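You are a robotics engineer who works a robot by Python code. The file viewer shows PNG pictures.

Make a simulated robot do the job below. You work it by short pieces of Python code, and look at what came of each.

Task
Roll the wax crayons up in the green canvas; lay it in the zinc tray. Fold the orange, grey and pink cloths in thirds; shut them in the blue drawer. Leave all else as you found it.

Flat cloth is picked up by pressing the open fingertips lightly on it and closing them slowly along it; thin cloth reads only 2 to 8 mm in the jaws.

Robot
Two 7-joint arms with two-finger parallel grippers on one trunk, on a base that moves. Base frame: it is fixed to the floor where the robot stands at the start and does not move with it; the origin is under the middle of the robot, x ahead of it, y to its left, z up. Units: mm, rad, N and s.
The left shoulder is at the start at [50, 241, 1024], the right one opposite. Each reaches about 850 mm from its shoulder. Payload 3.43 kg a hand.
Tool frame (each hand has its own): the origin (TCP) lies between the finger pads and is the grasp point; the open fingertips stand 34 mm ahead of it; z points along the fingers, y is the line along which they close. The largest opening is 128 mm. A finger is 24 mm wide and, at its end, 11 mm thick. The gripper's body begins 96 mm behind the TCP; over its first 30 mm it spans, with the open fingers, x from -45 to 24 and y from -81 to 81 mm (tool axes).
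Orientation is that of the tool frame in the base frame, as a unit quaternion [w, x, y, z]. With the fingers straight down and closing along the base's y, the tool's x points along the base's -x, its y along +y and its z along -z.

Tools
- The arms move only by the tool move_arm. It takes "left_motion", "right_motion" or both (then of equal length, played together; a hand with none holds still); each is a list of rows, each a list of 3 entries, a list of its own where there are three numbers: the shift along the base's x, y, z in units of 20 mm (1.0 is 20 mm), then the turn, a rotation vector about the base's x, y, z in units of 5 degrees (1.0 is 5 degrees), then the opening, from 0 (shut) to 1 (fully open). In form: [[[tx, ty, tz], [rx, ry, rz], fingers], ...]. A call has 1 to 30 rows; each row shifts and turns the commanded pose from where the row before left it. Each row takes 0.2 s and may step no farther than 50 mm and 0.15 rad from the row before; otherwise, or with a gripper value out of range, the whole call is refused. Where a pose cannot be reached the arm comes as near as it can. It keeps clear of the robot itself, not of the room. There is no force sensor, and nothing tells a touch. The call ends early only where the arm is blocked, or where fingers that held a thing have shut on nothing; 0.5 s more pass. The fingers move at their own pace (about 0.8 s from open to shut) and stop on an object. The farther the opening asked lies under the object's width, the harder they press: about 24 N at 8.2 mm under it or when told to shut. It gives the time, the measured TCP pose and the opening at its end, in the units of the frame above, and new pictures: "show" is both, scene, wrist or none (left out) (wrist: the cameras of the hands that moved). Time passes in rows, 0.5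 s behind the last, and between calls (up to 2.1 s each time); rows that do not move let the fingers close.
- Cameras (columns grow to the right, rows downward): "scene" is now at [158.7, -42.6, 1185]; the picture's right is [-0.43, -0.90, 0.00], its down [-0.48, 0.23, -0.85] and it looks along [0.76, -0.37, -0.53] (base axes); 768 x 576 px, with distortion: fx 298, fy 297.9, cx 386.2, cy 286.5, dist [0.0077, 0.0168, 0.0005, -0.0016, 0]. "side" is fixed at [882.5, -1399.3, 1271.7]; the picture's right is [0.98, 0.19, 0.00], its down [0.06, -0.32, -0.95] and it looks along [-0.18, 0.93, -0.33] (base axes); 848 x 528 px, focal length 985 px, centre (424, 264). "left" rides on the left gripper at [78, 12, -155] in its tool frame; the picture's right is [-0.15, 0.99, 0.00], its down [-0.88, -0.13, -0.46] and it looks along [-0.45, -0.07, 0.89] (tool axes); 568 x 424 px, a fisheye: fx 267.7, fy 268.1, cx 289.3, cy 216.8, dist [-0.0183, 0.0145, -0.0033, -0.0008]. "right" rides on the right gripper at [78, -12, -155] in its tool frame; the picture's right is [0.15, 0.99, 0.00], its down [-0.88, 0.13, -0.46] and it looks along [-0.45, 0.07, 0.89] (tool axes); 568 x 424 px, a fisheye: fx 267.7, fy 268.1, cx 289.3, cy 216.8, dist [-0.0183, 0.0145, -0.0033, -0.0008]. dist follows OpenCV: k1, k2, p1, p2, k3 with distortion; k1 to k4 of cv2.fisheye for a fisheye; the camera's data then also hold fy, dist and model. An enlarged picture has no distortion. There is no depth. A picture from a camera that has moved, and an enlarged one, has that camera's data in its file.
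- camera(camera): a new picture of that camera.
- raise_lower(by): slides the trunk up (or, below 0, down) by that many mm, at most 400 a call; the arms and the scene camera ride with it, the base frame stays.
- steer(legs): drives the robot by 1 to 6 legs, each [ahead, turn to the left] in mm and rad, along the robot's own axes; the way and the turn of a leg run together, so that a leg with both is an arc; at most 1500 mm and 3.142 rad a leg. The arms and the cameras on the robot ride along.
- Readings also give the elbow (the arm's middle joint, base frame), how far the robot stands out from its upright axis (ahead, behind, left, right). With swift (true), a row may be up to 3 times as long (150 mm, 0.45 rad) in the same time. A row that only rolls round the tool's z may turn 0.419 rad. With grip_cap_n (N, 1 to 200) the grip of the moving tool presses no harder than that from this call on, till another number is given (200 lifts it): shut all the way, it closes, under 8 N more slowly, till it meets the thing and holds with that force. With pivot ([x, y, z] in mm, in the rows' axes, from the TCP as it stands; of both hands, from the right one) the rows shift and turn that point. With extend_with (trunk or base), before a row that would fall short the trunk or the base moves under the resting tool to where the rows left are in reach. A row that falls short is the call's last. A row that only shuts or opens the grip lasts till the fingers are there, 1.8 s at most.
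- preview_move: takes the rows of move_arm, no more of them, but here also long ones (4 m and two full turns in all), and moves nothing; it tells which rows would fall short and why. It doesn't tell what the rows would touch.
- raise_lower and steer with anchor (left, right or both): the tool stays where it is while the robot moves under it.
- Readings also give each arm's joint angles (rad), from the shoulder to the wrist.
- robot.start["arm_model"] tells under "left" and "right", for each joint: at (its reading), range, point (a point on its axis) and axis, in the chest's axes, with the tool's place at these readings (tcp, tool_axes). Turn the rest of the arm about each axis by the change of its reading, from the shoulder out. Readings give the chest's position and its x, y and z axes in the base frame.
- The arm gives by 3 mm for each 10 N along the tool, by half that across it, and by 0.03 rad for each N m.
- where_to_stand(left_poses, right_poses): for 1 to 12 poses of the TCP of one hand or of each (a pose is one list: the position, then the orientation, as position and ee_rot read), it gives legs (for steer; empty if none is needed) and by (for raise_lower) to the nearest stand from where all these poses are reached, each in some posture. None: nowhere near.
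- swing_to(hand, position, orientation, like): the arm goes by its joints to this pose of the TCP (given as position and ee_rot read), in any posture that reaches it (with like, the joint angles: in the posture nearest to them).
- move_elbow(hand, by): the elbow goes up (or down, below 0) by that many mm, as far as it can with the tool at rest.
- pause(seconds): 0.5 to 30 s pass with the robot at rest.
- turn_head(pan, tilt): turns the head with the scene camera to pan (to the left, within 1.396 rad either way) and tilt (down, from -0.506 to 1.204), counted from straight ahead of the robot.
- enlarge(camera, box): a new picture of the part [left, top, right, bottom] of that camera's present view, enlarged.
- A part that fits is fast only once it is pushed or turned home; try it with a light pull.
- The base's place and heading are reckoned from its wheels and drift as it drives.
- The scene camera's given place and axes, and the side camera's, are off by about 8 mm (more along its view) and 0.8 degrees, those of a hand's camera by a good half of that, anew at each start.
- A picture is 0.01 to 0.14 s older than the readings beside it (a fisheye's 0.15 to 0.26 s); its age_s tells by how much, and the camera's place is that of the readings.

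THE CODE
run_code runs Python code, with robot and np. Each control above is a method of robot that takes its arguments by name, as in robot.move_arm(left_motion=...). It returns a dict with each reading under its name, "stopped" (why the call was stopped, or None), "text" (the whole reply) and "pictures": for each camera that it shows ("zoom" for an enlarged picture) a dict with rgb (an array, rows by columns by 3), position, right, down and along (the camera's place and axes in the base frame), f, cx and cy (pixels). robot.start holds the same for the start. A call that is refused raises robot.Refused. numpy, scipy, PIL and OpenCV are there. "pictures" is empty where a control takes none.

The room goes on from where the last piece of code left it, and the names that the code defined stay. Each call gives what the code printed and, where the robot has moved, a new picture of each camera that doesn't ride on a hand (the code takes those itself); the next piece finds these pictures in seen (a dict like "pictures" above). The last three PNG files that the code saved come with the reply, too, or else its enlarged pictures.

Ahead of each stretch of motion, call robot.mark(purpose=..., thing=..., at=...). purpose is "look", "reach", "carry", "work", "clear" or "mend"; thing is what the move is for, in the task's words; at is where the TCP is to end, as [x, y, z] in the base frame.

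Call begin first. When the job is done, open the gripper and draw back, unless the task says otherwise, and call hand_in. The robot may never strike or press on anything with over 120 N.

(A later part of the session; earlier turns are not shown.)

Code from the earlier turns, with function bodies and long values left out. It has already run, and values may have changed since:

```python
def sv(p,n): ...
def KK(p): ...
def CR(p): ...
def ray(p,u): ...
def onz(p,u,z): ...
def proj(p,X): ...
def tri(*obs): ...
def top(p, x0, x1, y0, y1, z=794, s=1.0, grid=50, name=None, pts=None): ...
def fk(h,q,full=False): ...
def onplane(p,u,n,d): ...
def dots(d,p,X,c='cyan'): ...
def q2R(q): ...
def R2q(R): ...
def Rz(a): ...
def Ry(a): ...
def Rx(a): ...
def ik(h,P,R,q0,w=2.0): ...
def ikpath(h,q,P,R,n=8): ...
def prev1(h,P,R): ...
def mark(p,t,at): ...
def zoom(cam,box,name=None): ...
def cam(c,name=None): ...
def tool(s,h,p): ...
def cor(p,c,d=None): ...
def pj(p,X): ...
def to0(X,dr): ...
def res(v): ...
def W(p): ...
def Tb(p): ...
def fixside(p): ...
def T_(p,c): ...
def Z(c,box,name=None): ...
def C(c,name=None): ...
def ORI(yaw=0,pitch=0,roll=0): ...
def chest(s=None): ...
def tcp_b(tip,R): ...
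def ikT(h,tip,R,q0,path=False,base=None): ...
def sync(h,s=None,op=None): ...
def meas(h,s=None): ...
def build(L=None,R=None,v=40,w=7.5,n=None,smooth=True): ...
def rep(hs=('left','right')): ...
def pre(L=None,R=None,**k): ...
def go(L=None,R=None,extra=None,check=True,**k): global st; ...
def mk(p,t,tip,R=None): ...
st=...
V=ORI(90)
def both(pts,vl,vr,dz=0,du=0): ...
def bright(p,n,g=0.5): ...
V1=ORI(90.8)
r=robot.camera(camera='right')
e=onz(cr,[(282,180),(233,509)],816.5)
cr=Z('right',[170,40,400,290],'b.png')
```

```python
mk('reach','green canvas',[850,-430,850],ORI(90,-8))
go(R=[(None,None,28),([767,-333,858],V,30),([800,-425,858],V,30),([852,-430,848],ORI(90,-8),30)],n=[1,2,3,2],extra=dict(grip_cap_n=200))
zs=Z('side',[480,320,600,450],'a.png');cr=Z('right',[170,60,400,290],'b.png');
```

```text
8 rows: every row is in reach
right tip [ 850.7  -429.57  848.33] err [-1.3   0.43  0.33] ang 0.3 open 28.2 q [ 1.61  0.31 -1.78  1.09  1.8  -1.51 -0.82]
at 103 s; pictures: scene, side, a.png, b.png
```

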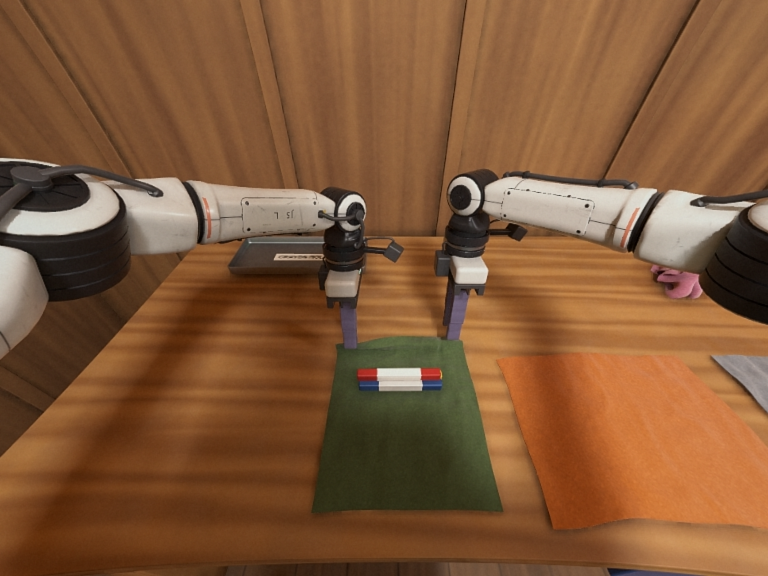

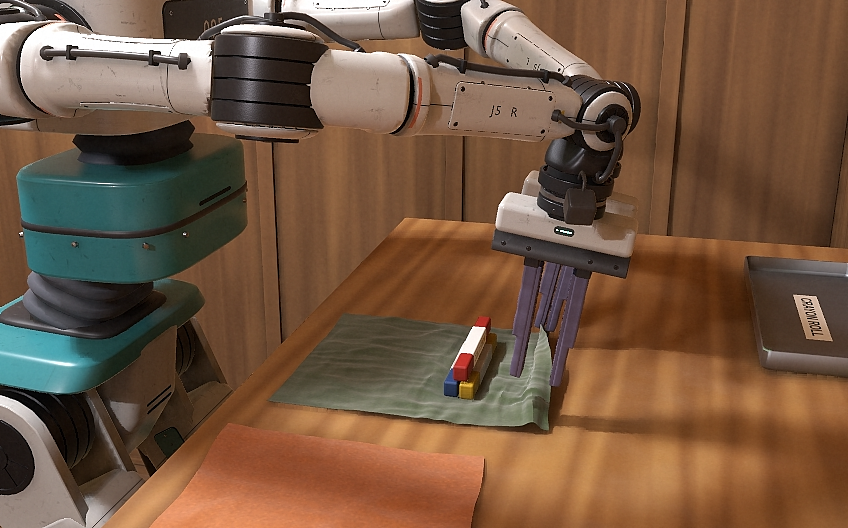

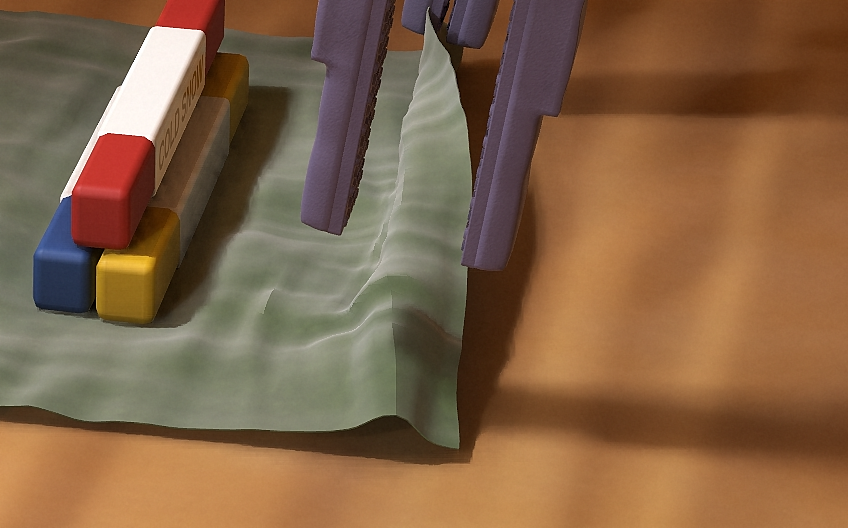

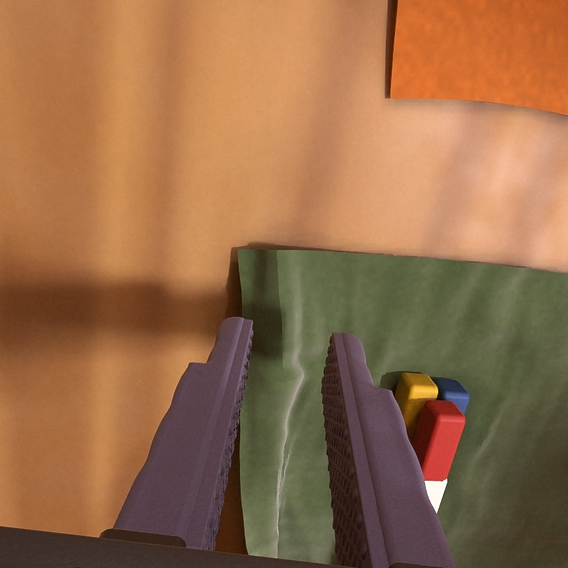

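```python
mk('work','green canvas',[786,-232,874],ORI(90,0))
go(L=[([820,-232,856],ORI(90,-8),None),([786,-229,874],V,None)],R=[([868,-430,868],ORI(90,-12),30),([860,-430,885],ORI(90,-15),30)],n=[3,3])
zs=Z('side',[420,270,620,450],'a.png');cr=Z('right',[170,60,400,290],'b.png');Z('scene',[320,300,500,435],'c.png');
```

```text
6 rows: every row is in reach
left tip [ 784.91 -229.17  874.  ] err [-1.09 -0.17  0.  ] ang 0.5 open 1.7 q [ 1.94  0.31 -2.1   1.59 -1.2   1.18 -0.46]
right tip [ 859.36 -429.78  885.44] err [-0.64  0.22  0.44] ang 0.3 open 28.2 q [ 1.62  0.17 -1.74  0.76  1.87 -1.71 -0.99]
at 105 s; pictures: scene, side, a.png, b.png, c.png
```

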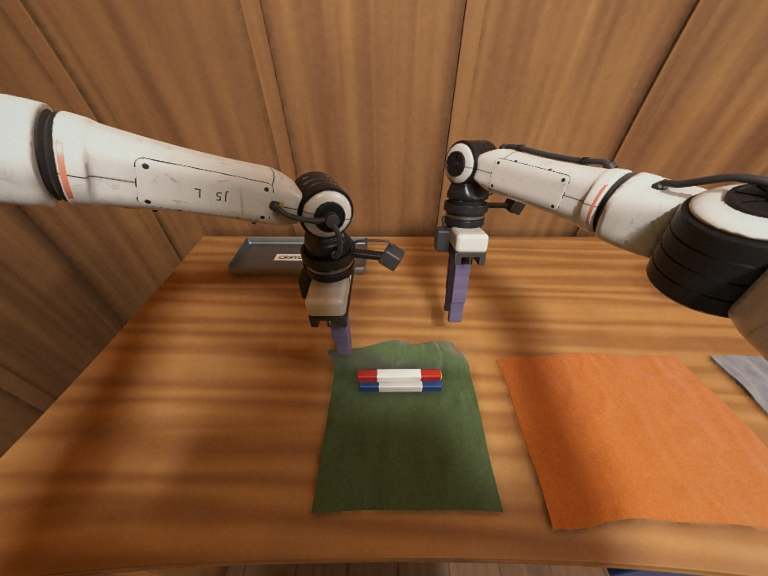

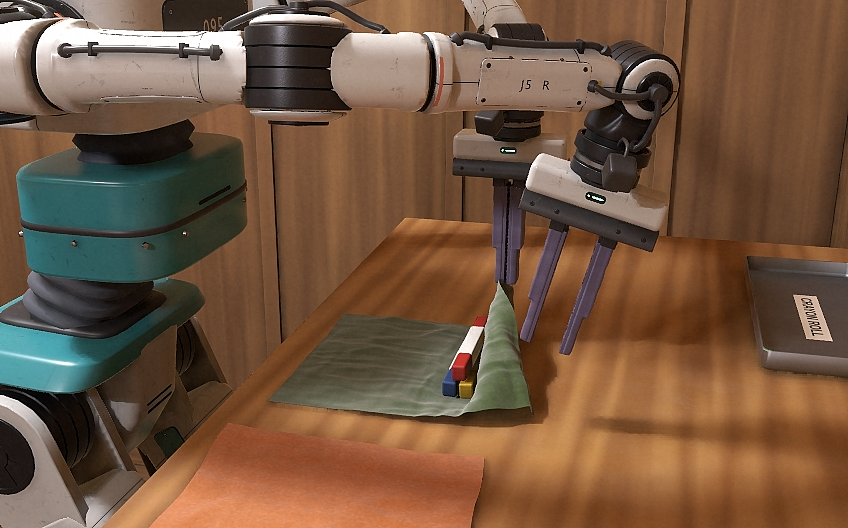

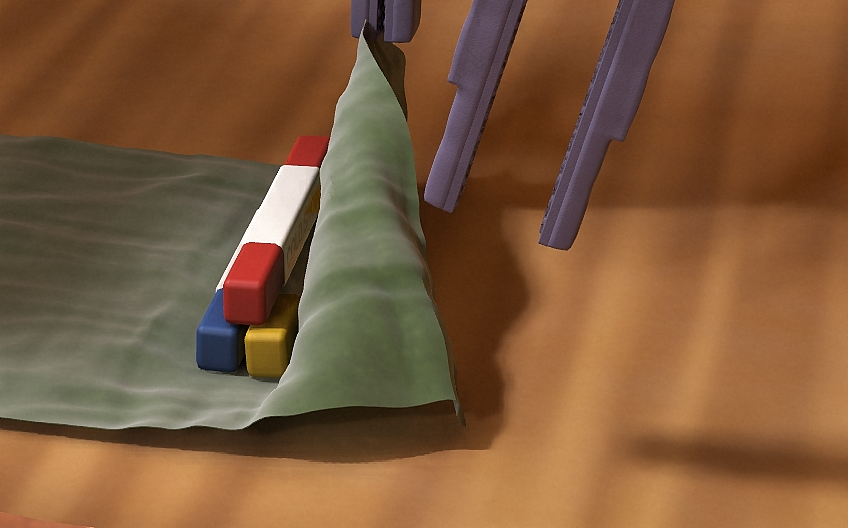

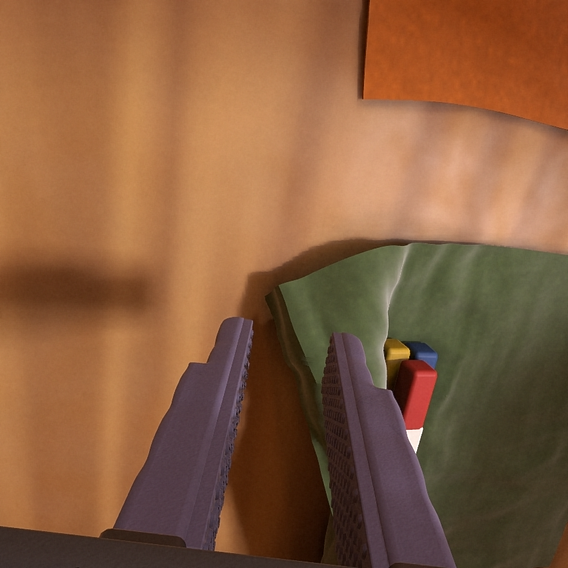

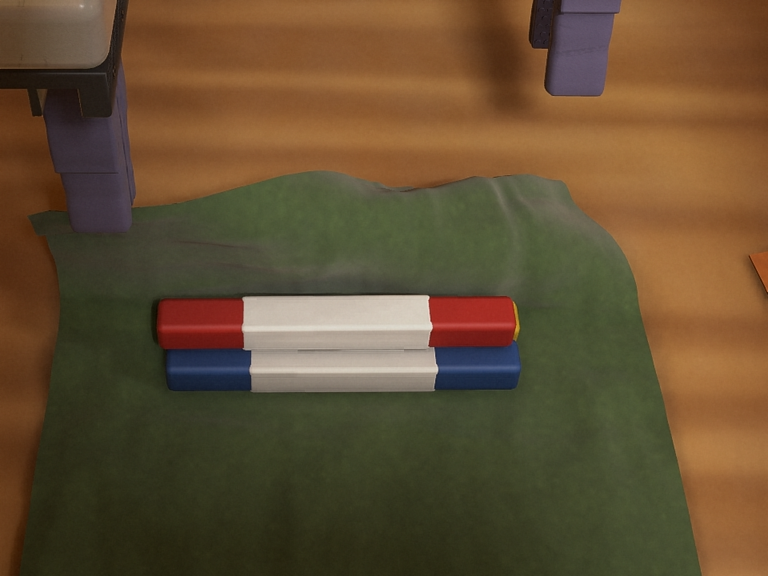

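```python
mk('work','green canvas',[748,-229,848],ORI(90,15))
go(L=[([765,-228,868],ORI(90,8),None),([748,-228,848],ORI(90,15),None)],n=[3,3])
zs=Z('side',[420,270,620,450],'a.png');cr=Z('right',[170,60,400,290],'b.png');Z('scene',[320,300,500,435],'c.png');
```

```text
6 rows: every row is in reach
left tip [ 747.53 -228.35  848.65] err [-0.47 -0.35  0.65] ang 0.1 open 1.7 q [ 2.06  0.3  -2.25  2.01 -1.62  0.93  0.09]
at 107 s; pictures: scene, side, a.png, b.png, c.png
```

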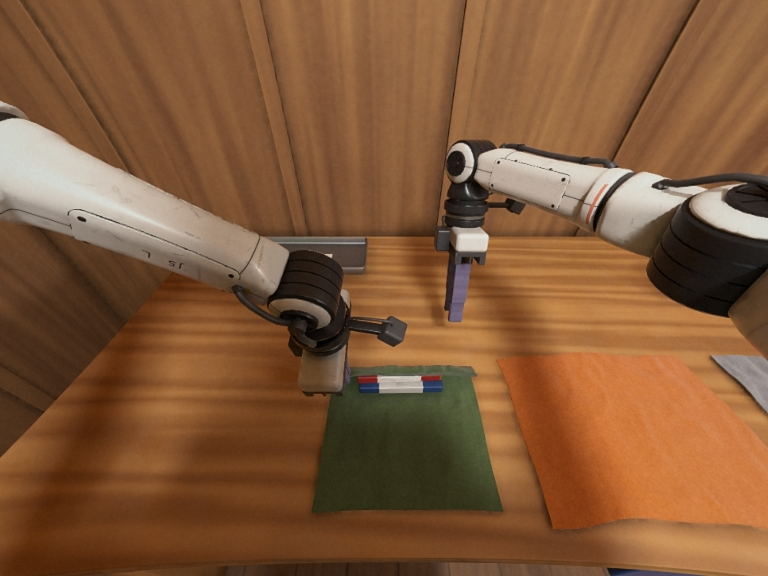

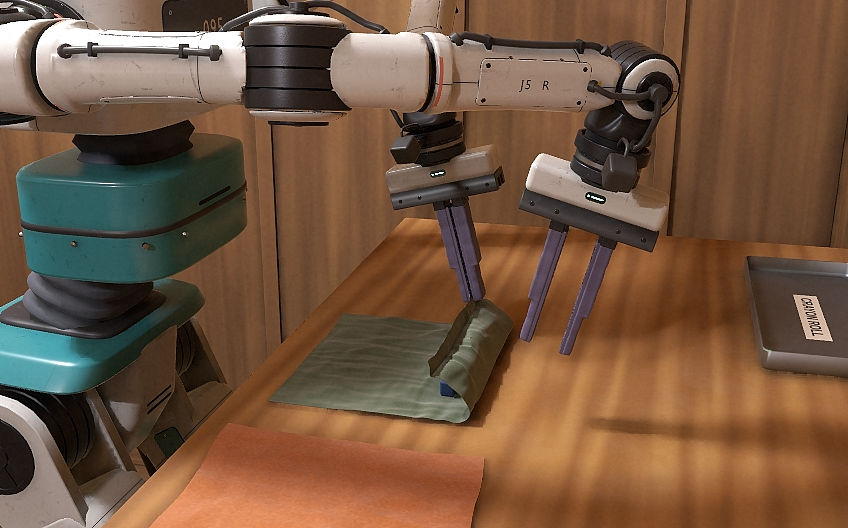

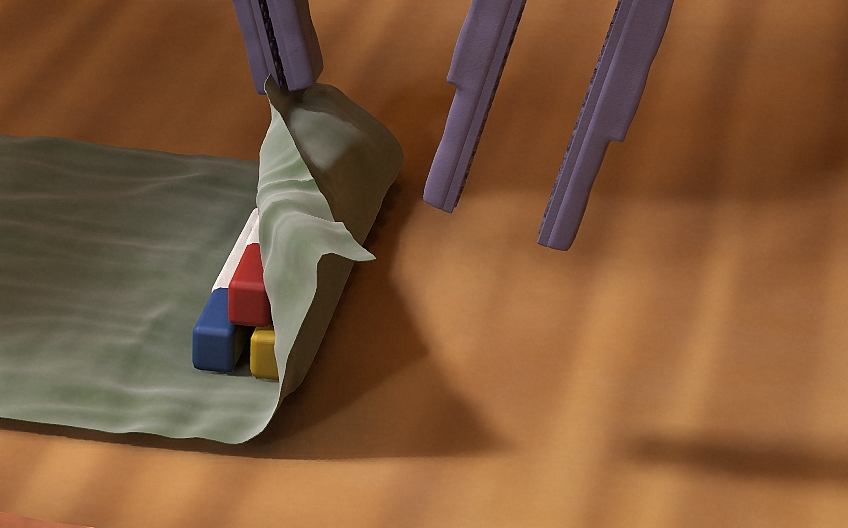

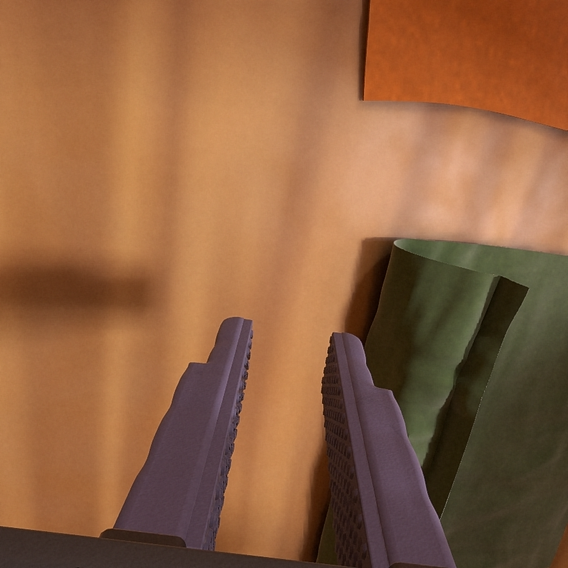

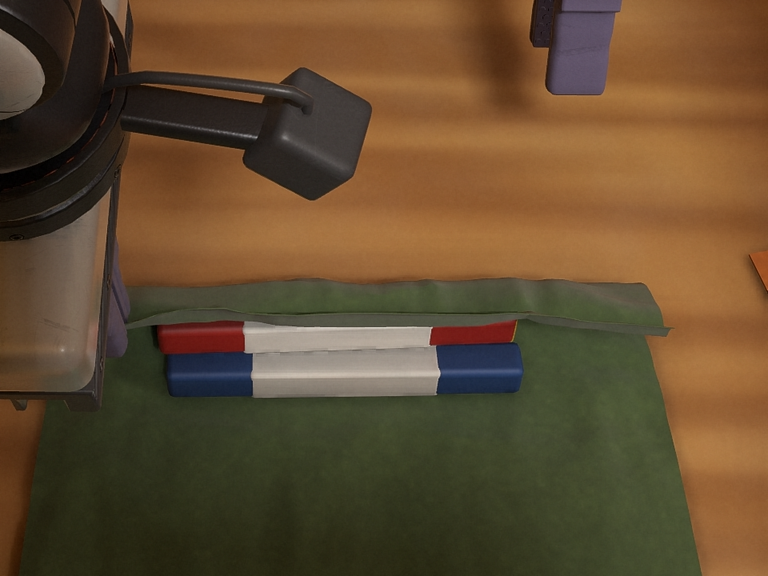

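```python
zs=Z('side',[390,270,590,450],'a.png');cl=Z('left',[170,20,400,290],'b.png');p=Z('scene',[320,330,500,465]);top(p,690,830,-480,-190,z=818,s=3.5,grid=20,name='c.png');
```

```text
at 107 s; pictures: a.png, b.png, c.png
```

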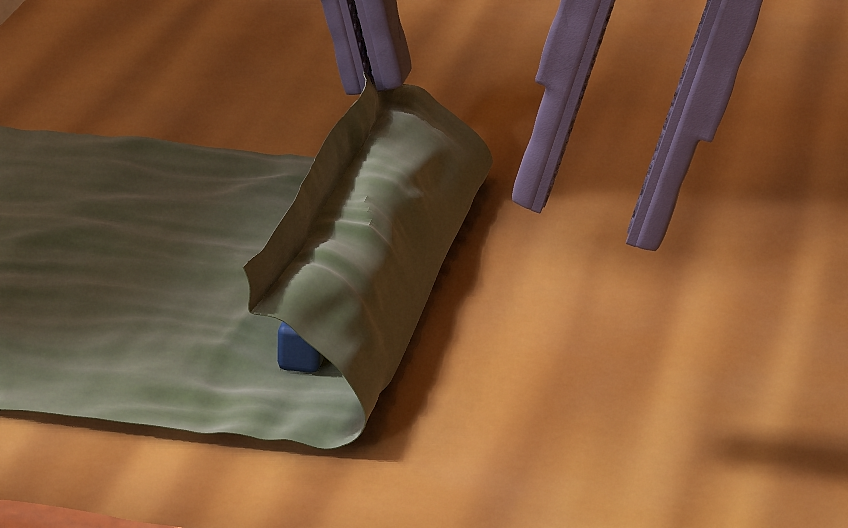

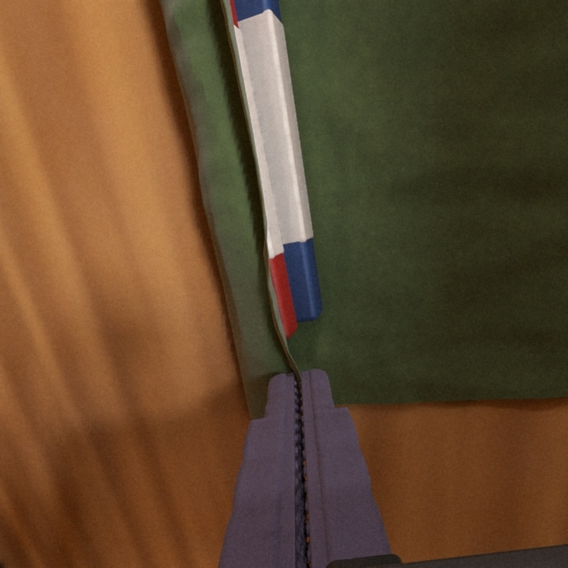

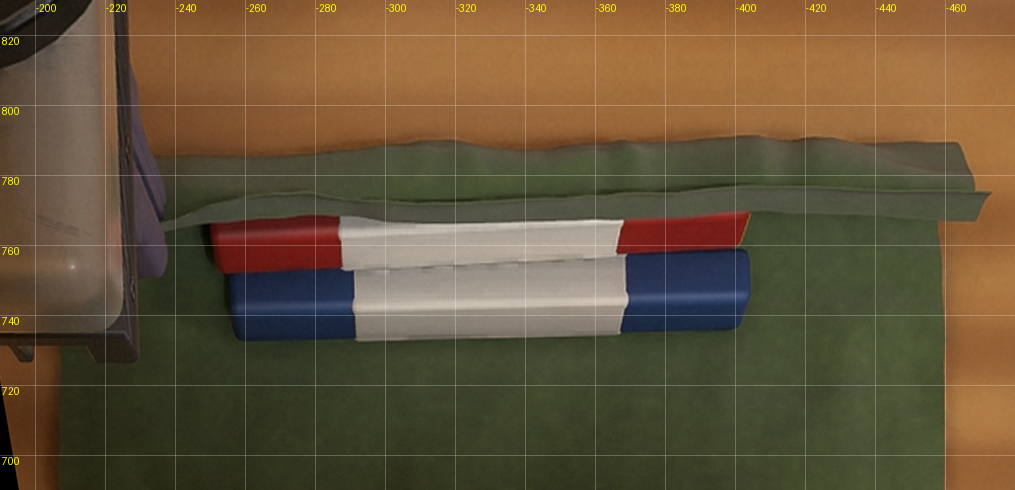

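```python
mk('work','green canvas',[741,-229,825],ORI(90,35))
go(L=[([741,-229,825],ORI(90,35),None)],R=[([775,-390,885],V,56)],n=[6])
zs=Z('side',[390,270,590,450],'a.png');cl=Z('left',[170,20,400,290],'b.png');cr=Z('right',[170,60,400,290],'c.png');
```

```text
6 rows: every row is in reach
left tip [ 740.44 -229.08  825.16] err [-0.56 -0.08  0.16] ang 0.4 open 1.7 q [ 1.93  0.2  -2.31  2.25 -2.31  1.18  0.72]
right tip [ 773.9  -389.27  885.5 ] err [-1.1   0.73  0.5 ] ang 0.2 open 56.3 q [ 1.74  0.43 -1.79  1.65  1.72 -1.42 -0.38]
at 109 s; pictures: scene, side, a.png, b.png, c.png
```

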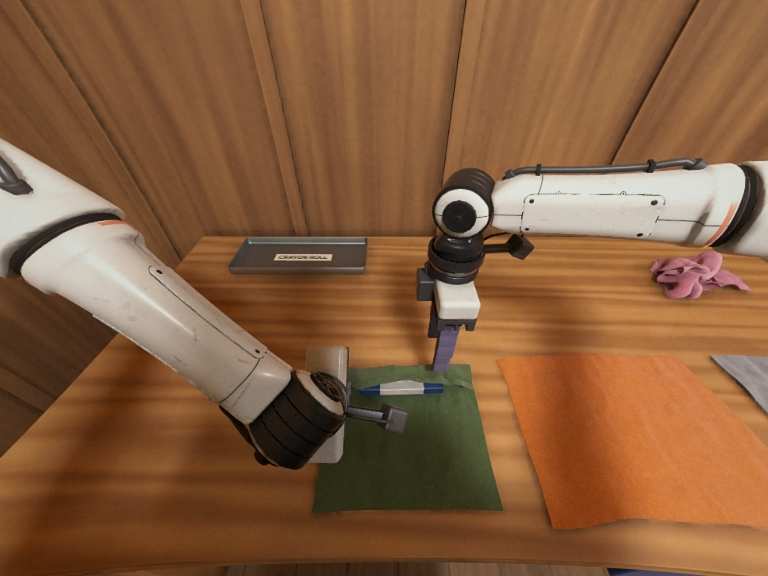

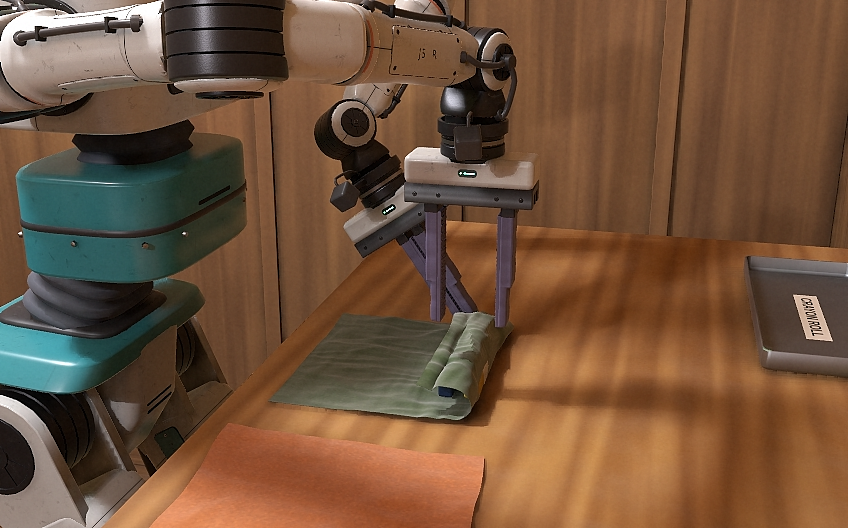

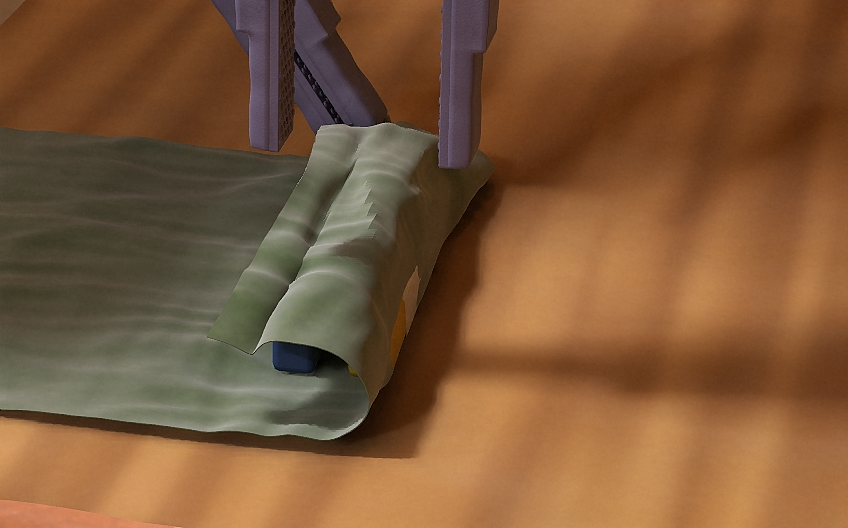

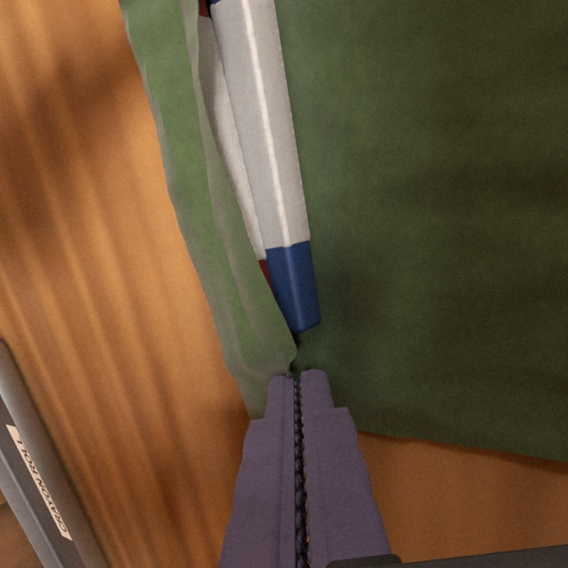

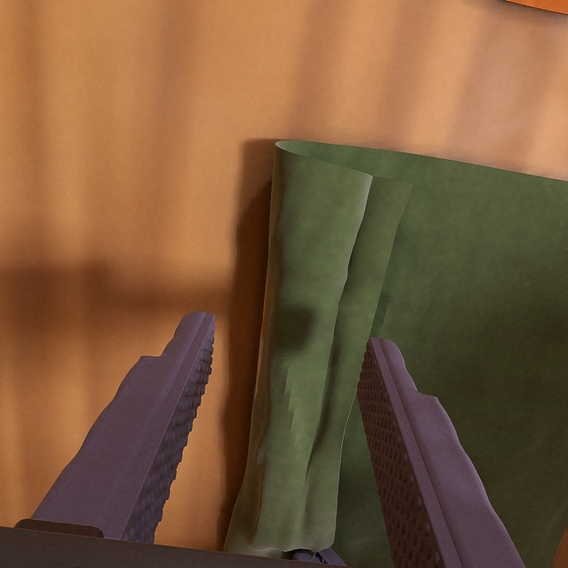

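```python
print('corner',tri((zs,(208,337)),(cr,(410,186))),'crease end',tri((zs,(253,354)),(cr,(373,177))))
print('blue near bottom',onz(cl,[(320,322),(308,240),(273,0)],800.5))
p=Z('scene',[340,340,490,452],'a.png')
def curve(p,us,q,n=None):
    # points on the cloth edge seen in p, placed along the ray at heights z
    for u in us: print(u,[tuple(np.round(onz(p,[u],z),0)) for z in q])
top(p,700,810,-480,-200,z=830,s=3.5,grid=20,name='b.png');top(cr,700,810,-480,-200,z=830,s=3.5,grid=20,name='c.png');
```

```text
corner (array([ 732.56, -451.15,  832.01]), array([0.94, 0.94])) crease end (array([ 748.52, -451.91,  827.9 ]), array([0.5, 0.5]))
blue near bottom [[ 742.28 -254.31  800.5 ]
 [ 743.   -289.37  800.5 ]
 [ 744.56 -366.79  800.5 ]]
at 109 s; pictures: a.png, b.png, c.png
```

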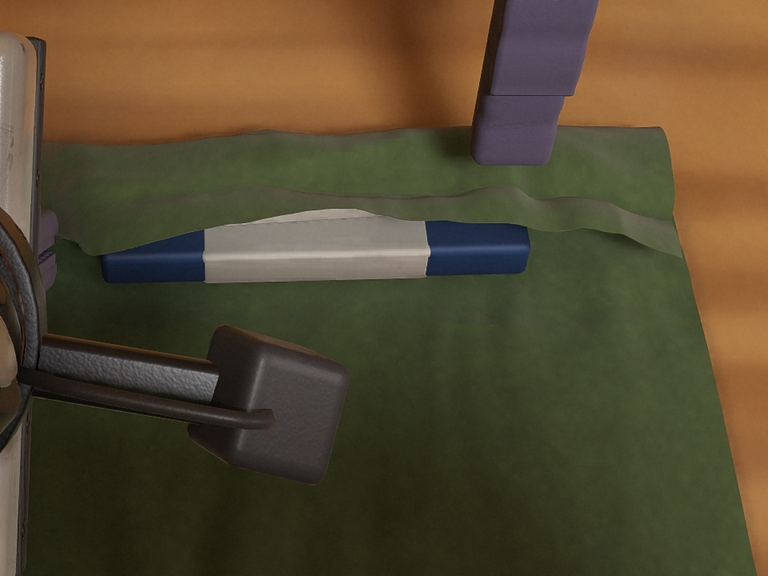

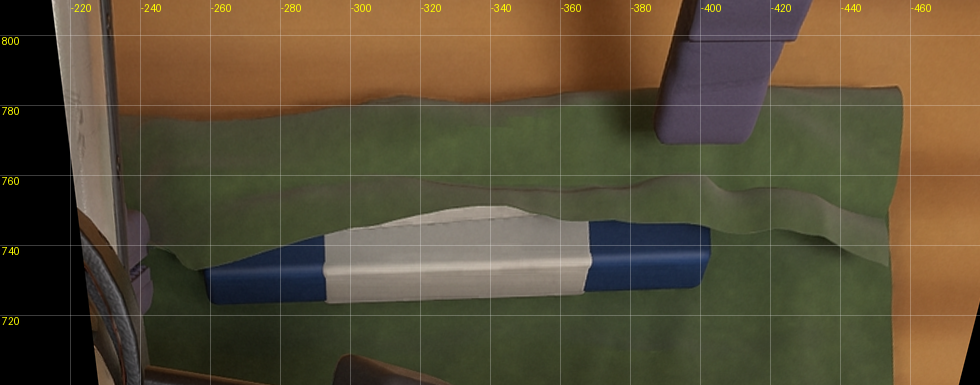

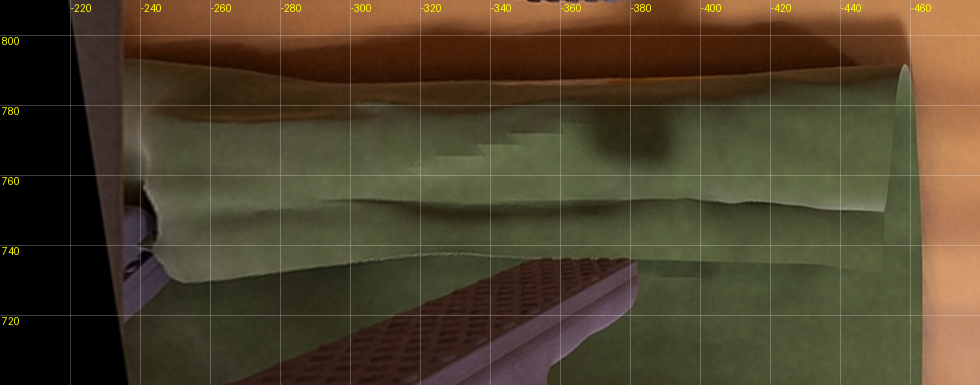

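```python
V1=ORI(91)
mk('work','green canvas',[766,-333,803.5],V1)
go(R=[([773,-333,856],V1,50),([772.5,-333,831],V1,50),([766,-333,821],V1,50),([765.5,-333,803.5],V1,50)],n=[3,3,2,3])
Z('side',[390,290,570,440],'c.png')
go(R=[(None,None,0)],n=[1],extra=dict(grip_cap_n=12))
zs=Z('side',[390,290,570,440],'a.png');cl=Z('left',[170,20,400,290],'b.png');
```

```text
11 rows: every row is in reach
right tip [ 765.   -332.58  819.11] err [-0.5   0.42 15.61] ang 1.1 open 50.5 q [ 1.61  0.26 -1.83  1.53  1.64 -1.32 -0.33]
1 rows: every row is in reach
right tip [ 763.34 -330.28  819.3 ] err [-2.16  2.72 15.8 ] ang 1.0 open 28.2 q [ 1.61  0.25 -1.83  1.54  1.64 -1.32 -0.33]
at 114 s; pictures: scene, side, c.png, a.png, b.png
```

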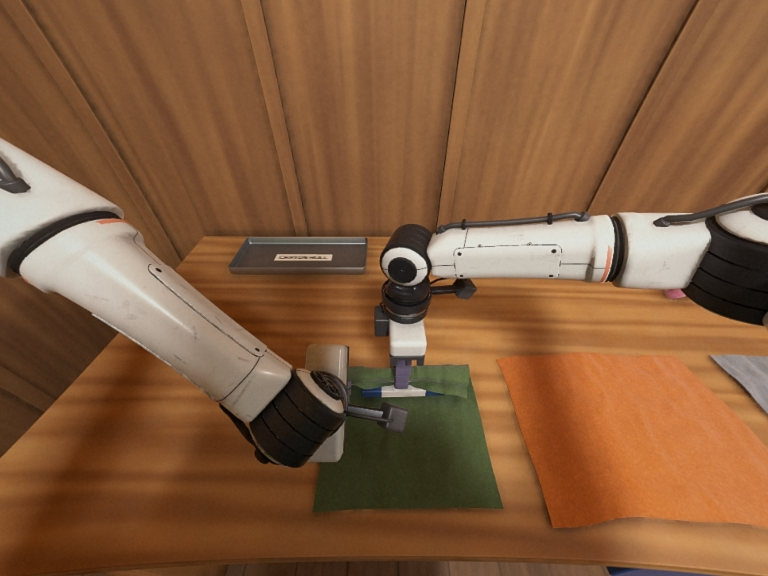

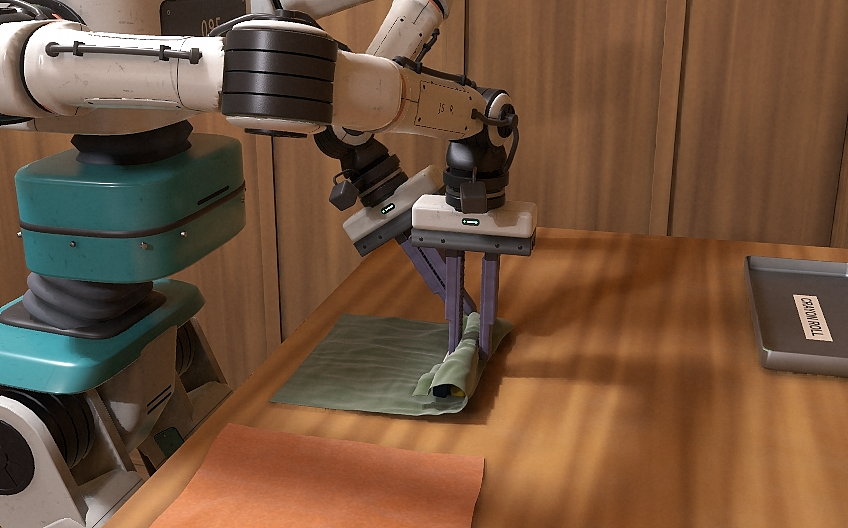

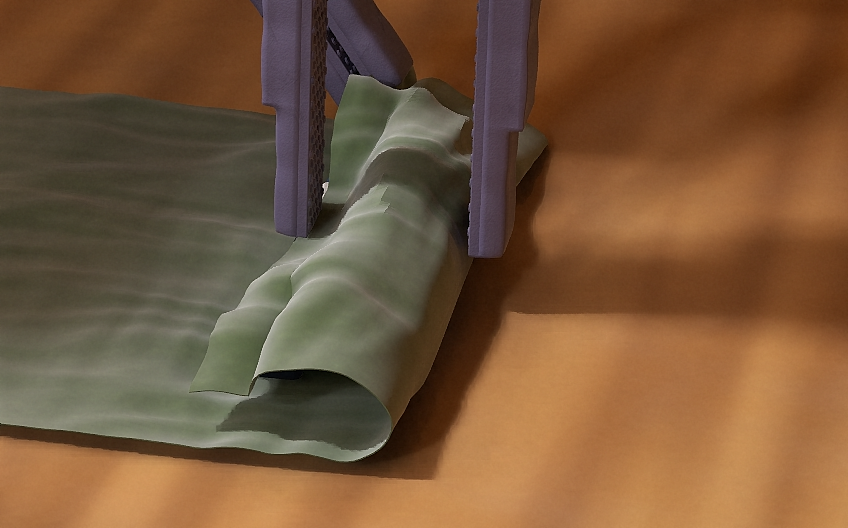

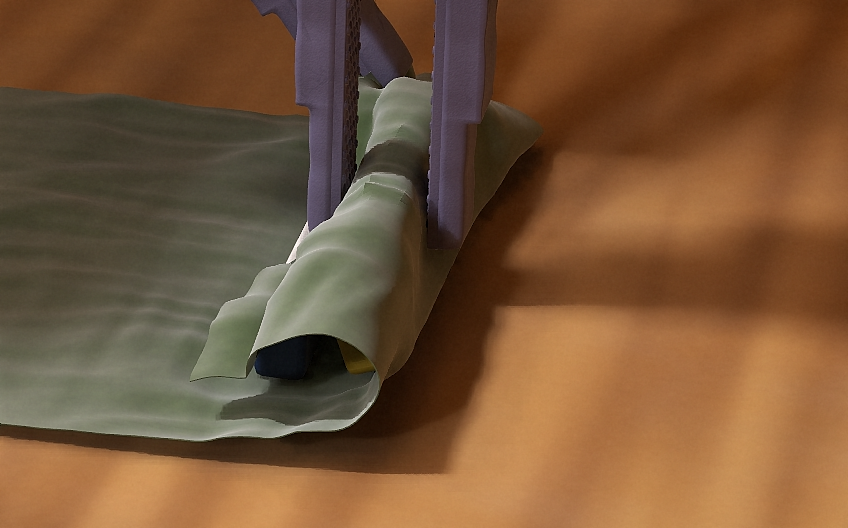

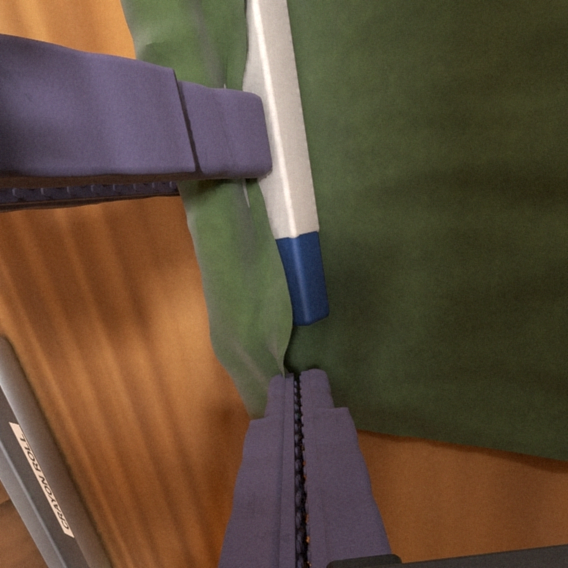

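```python
mk('mend','green canvas',[764,-331,821],V1)
go(R=[([764,-331,821],V1,None)],n=[2])
zs=Z('side',[410,340,510,430]);bright(zs,'a.png',0.6);cr=Z('right',[200,80,380,270]);bright(cr,'b.png',0.7)
p=Z('scene',[340,340,490,452],'c.png')
```

```text
2 rows: every row is in reach
right tip [ 762.89 -331.22  821.4 ] err [-1.11 -0.22  0.4 ] ang 0.3 open 20.1 q [ 1.63  0.25 -1.84  1.56  1.64 -1.32 -0.3 ]
at 115 s; pictures: scene, side, a.png, b.png, c.png
```

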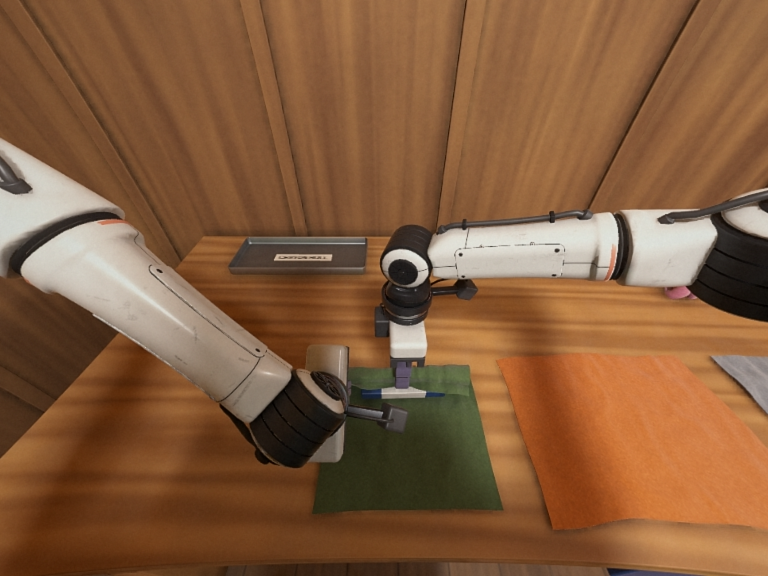

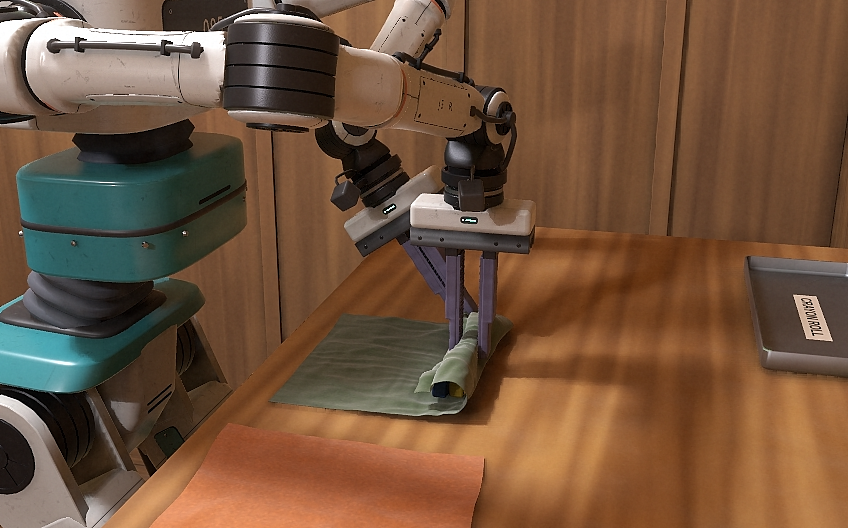

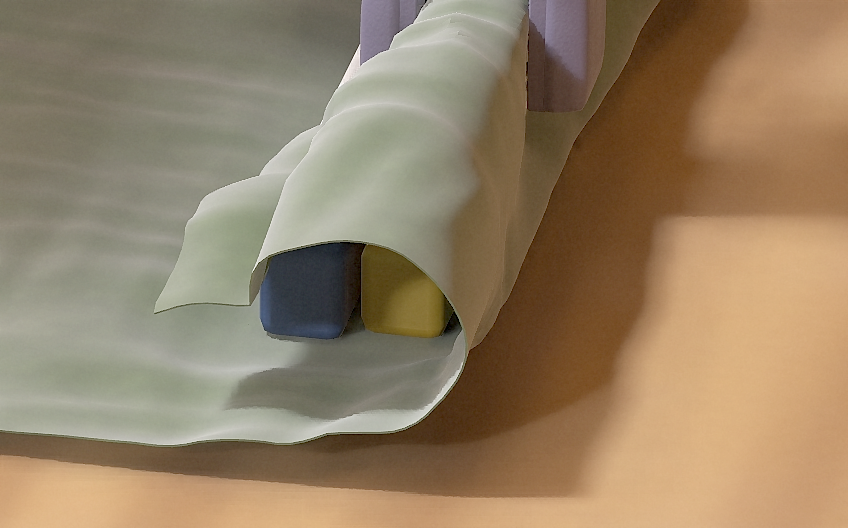

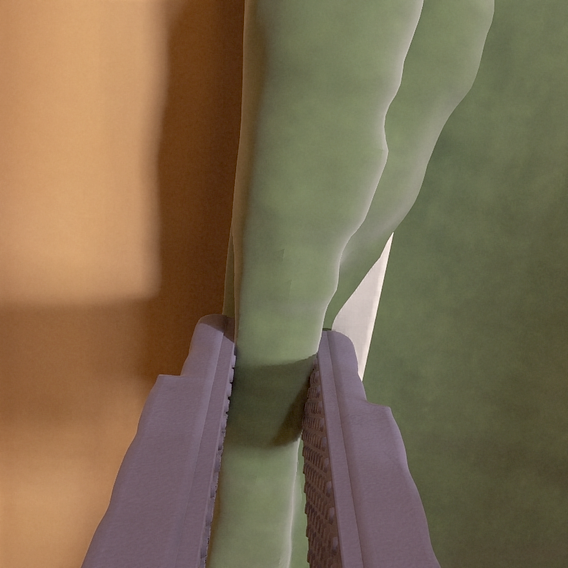

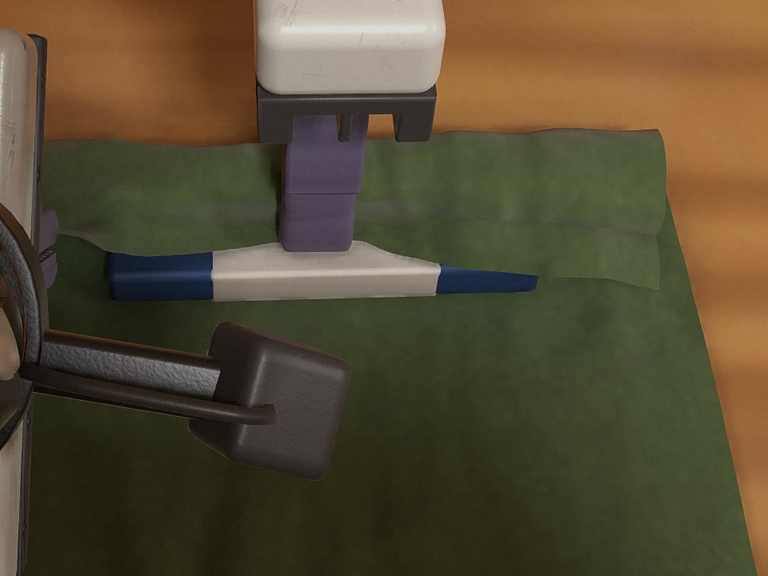

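```python
print(onplane(zs,[(261,315),(348,315),(362,310),(447,310),(300,337),(400,336)],[0,1,0],-404))
cl=Z('left',[170,20,400,290],'b.png')
mk('work','green canvas',[747,-331,821.5],V1)
go(L=[([737,-229,826],None,None),([731,-229,824],None,None)],R=[([756,-331,823],V1,None),([747,-331,821],V1,None)],n=[2,2])
zs=Z('side',[400,320,520,430]);bright(zs,'a.png',0.6);cl=Z('left',[170,20,400,290],'b.png');p=Z('scene',[340,340,490,452],'c.png')
```

```text
[[ 736.68 -404.    800.36]
 [ 753.06 -404.    802.37]
 [ 755.67 -404.    803.7 ]
 [ 771.51 -404.    805.63]
 [ 744.06 -404.    796.81]
 [ 762.83 -404.    799.33]]
4 rows: every row is in reach
left tip [ 730.43 -229.34  824.76] err [-0.57 -0.34  0.76] ang 0.4 open 1.7 q [ 1.92  0.2  -2.3   2.27 -2.32  1.21  0.75]
right tip [ 746.41 -330.61  821.2 ] err [-0.59  0.39  0.2 ] ang 0.3 open 20.1 q [ 1.63  0.27 -1.84  1.63  1.62 -1.31 -0.25]
at 117 s; pictures: scene, side, a.png, b.png, c.png
```

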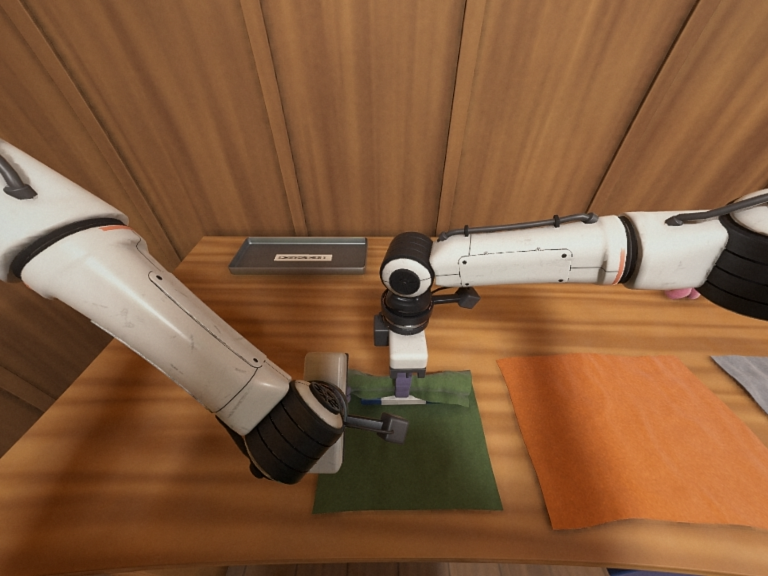

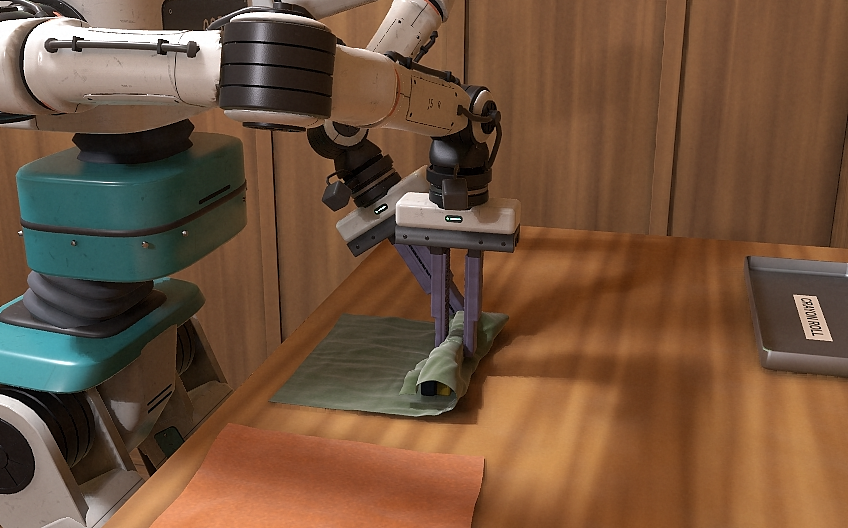

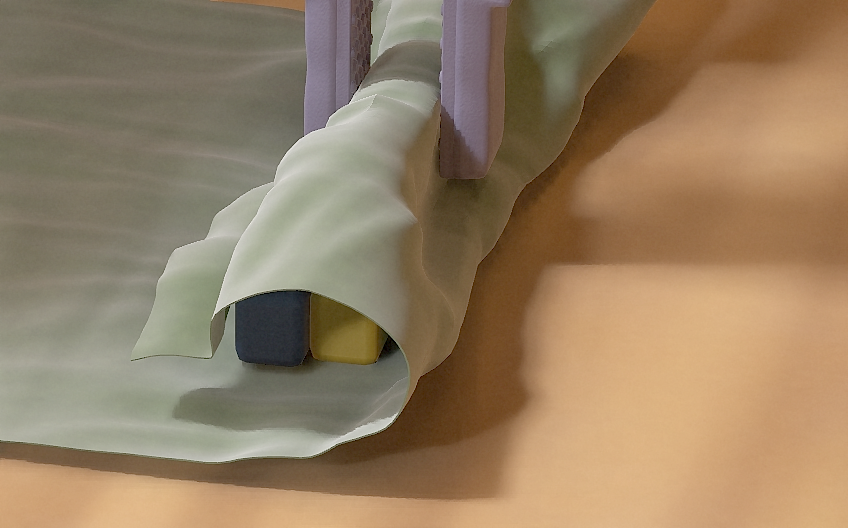

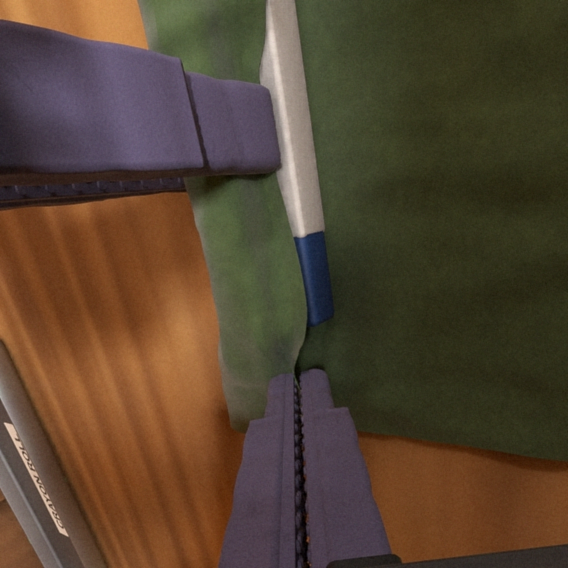

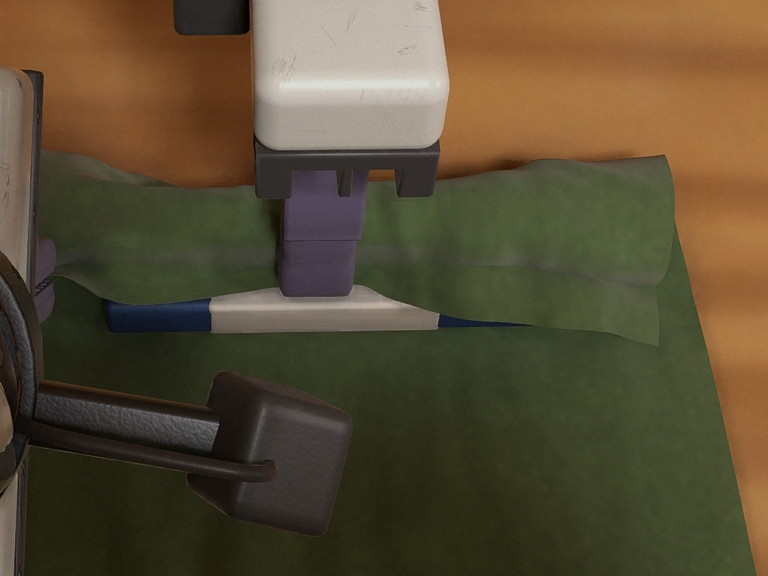

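```python
print(onplane(zs,[(235,345),(309,345),(380,345),(270,365),(345,363)],[0,1,0],-404))
print('blue near bottom',onz(cl,[(333,318),(324,232),(296,0)],800.5))
go(L=[([729,-229,826],None,None),([722,-229,825],None,None),([719,-229,822],None,None)],R=[([746,-331,825.5],V1,None),([735.5,-331,825.5],V1,None),([734.5,-331,821.5],V1,None)],n=[1,2,1])
zs=Z('side',[390,320,510,430]);bright(zs,'a.png',0.6);cl=Z('left',[170,20,400,290],'b.png');p=Z('scene',[340,350,490,462],'c.png')
```

```text
[[ 723.78 -404.    800.96]
 [ 740.91 -404.    803.05]
 [ 757.2  -404.    805.03]
 [ 731.91 -404.    796.99]
 [ 749.22 -404.    799.62]]
blue near bottom [[ 724.68 -256.41  800.5 ]
 [ 724.26 -291.85  800.5 ]
 [ 724.88 -364.01  800.5 ]]
4 rows: every row is in reach
left tip [ 718.61 -229.42  822.86] err [-0.39 -0.42  0.86] ang 0.4 open 1.7 q [ 1.92  0.18 -2.3   2.31 -2.32  1.23  0.79]
right tip [ 733.75 -330.9   822.7 ] err [-0.75  0.1   1.2 ] ang 0.3 open 20.1 q [ 1.64  0.28 -1.84  1.68  1.61 -1.31 -0.21]
at 118 s; pictures: scene, side, a.png, b.png, c.png
```

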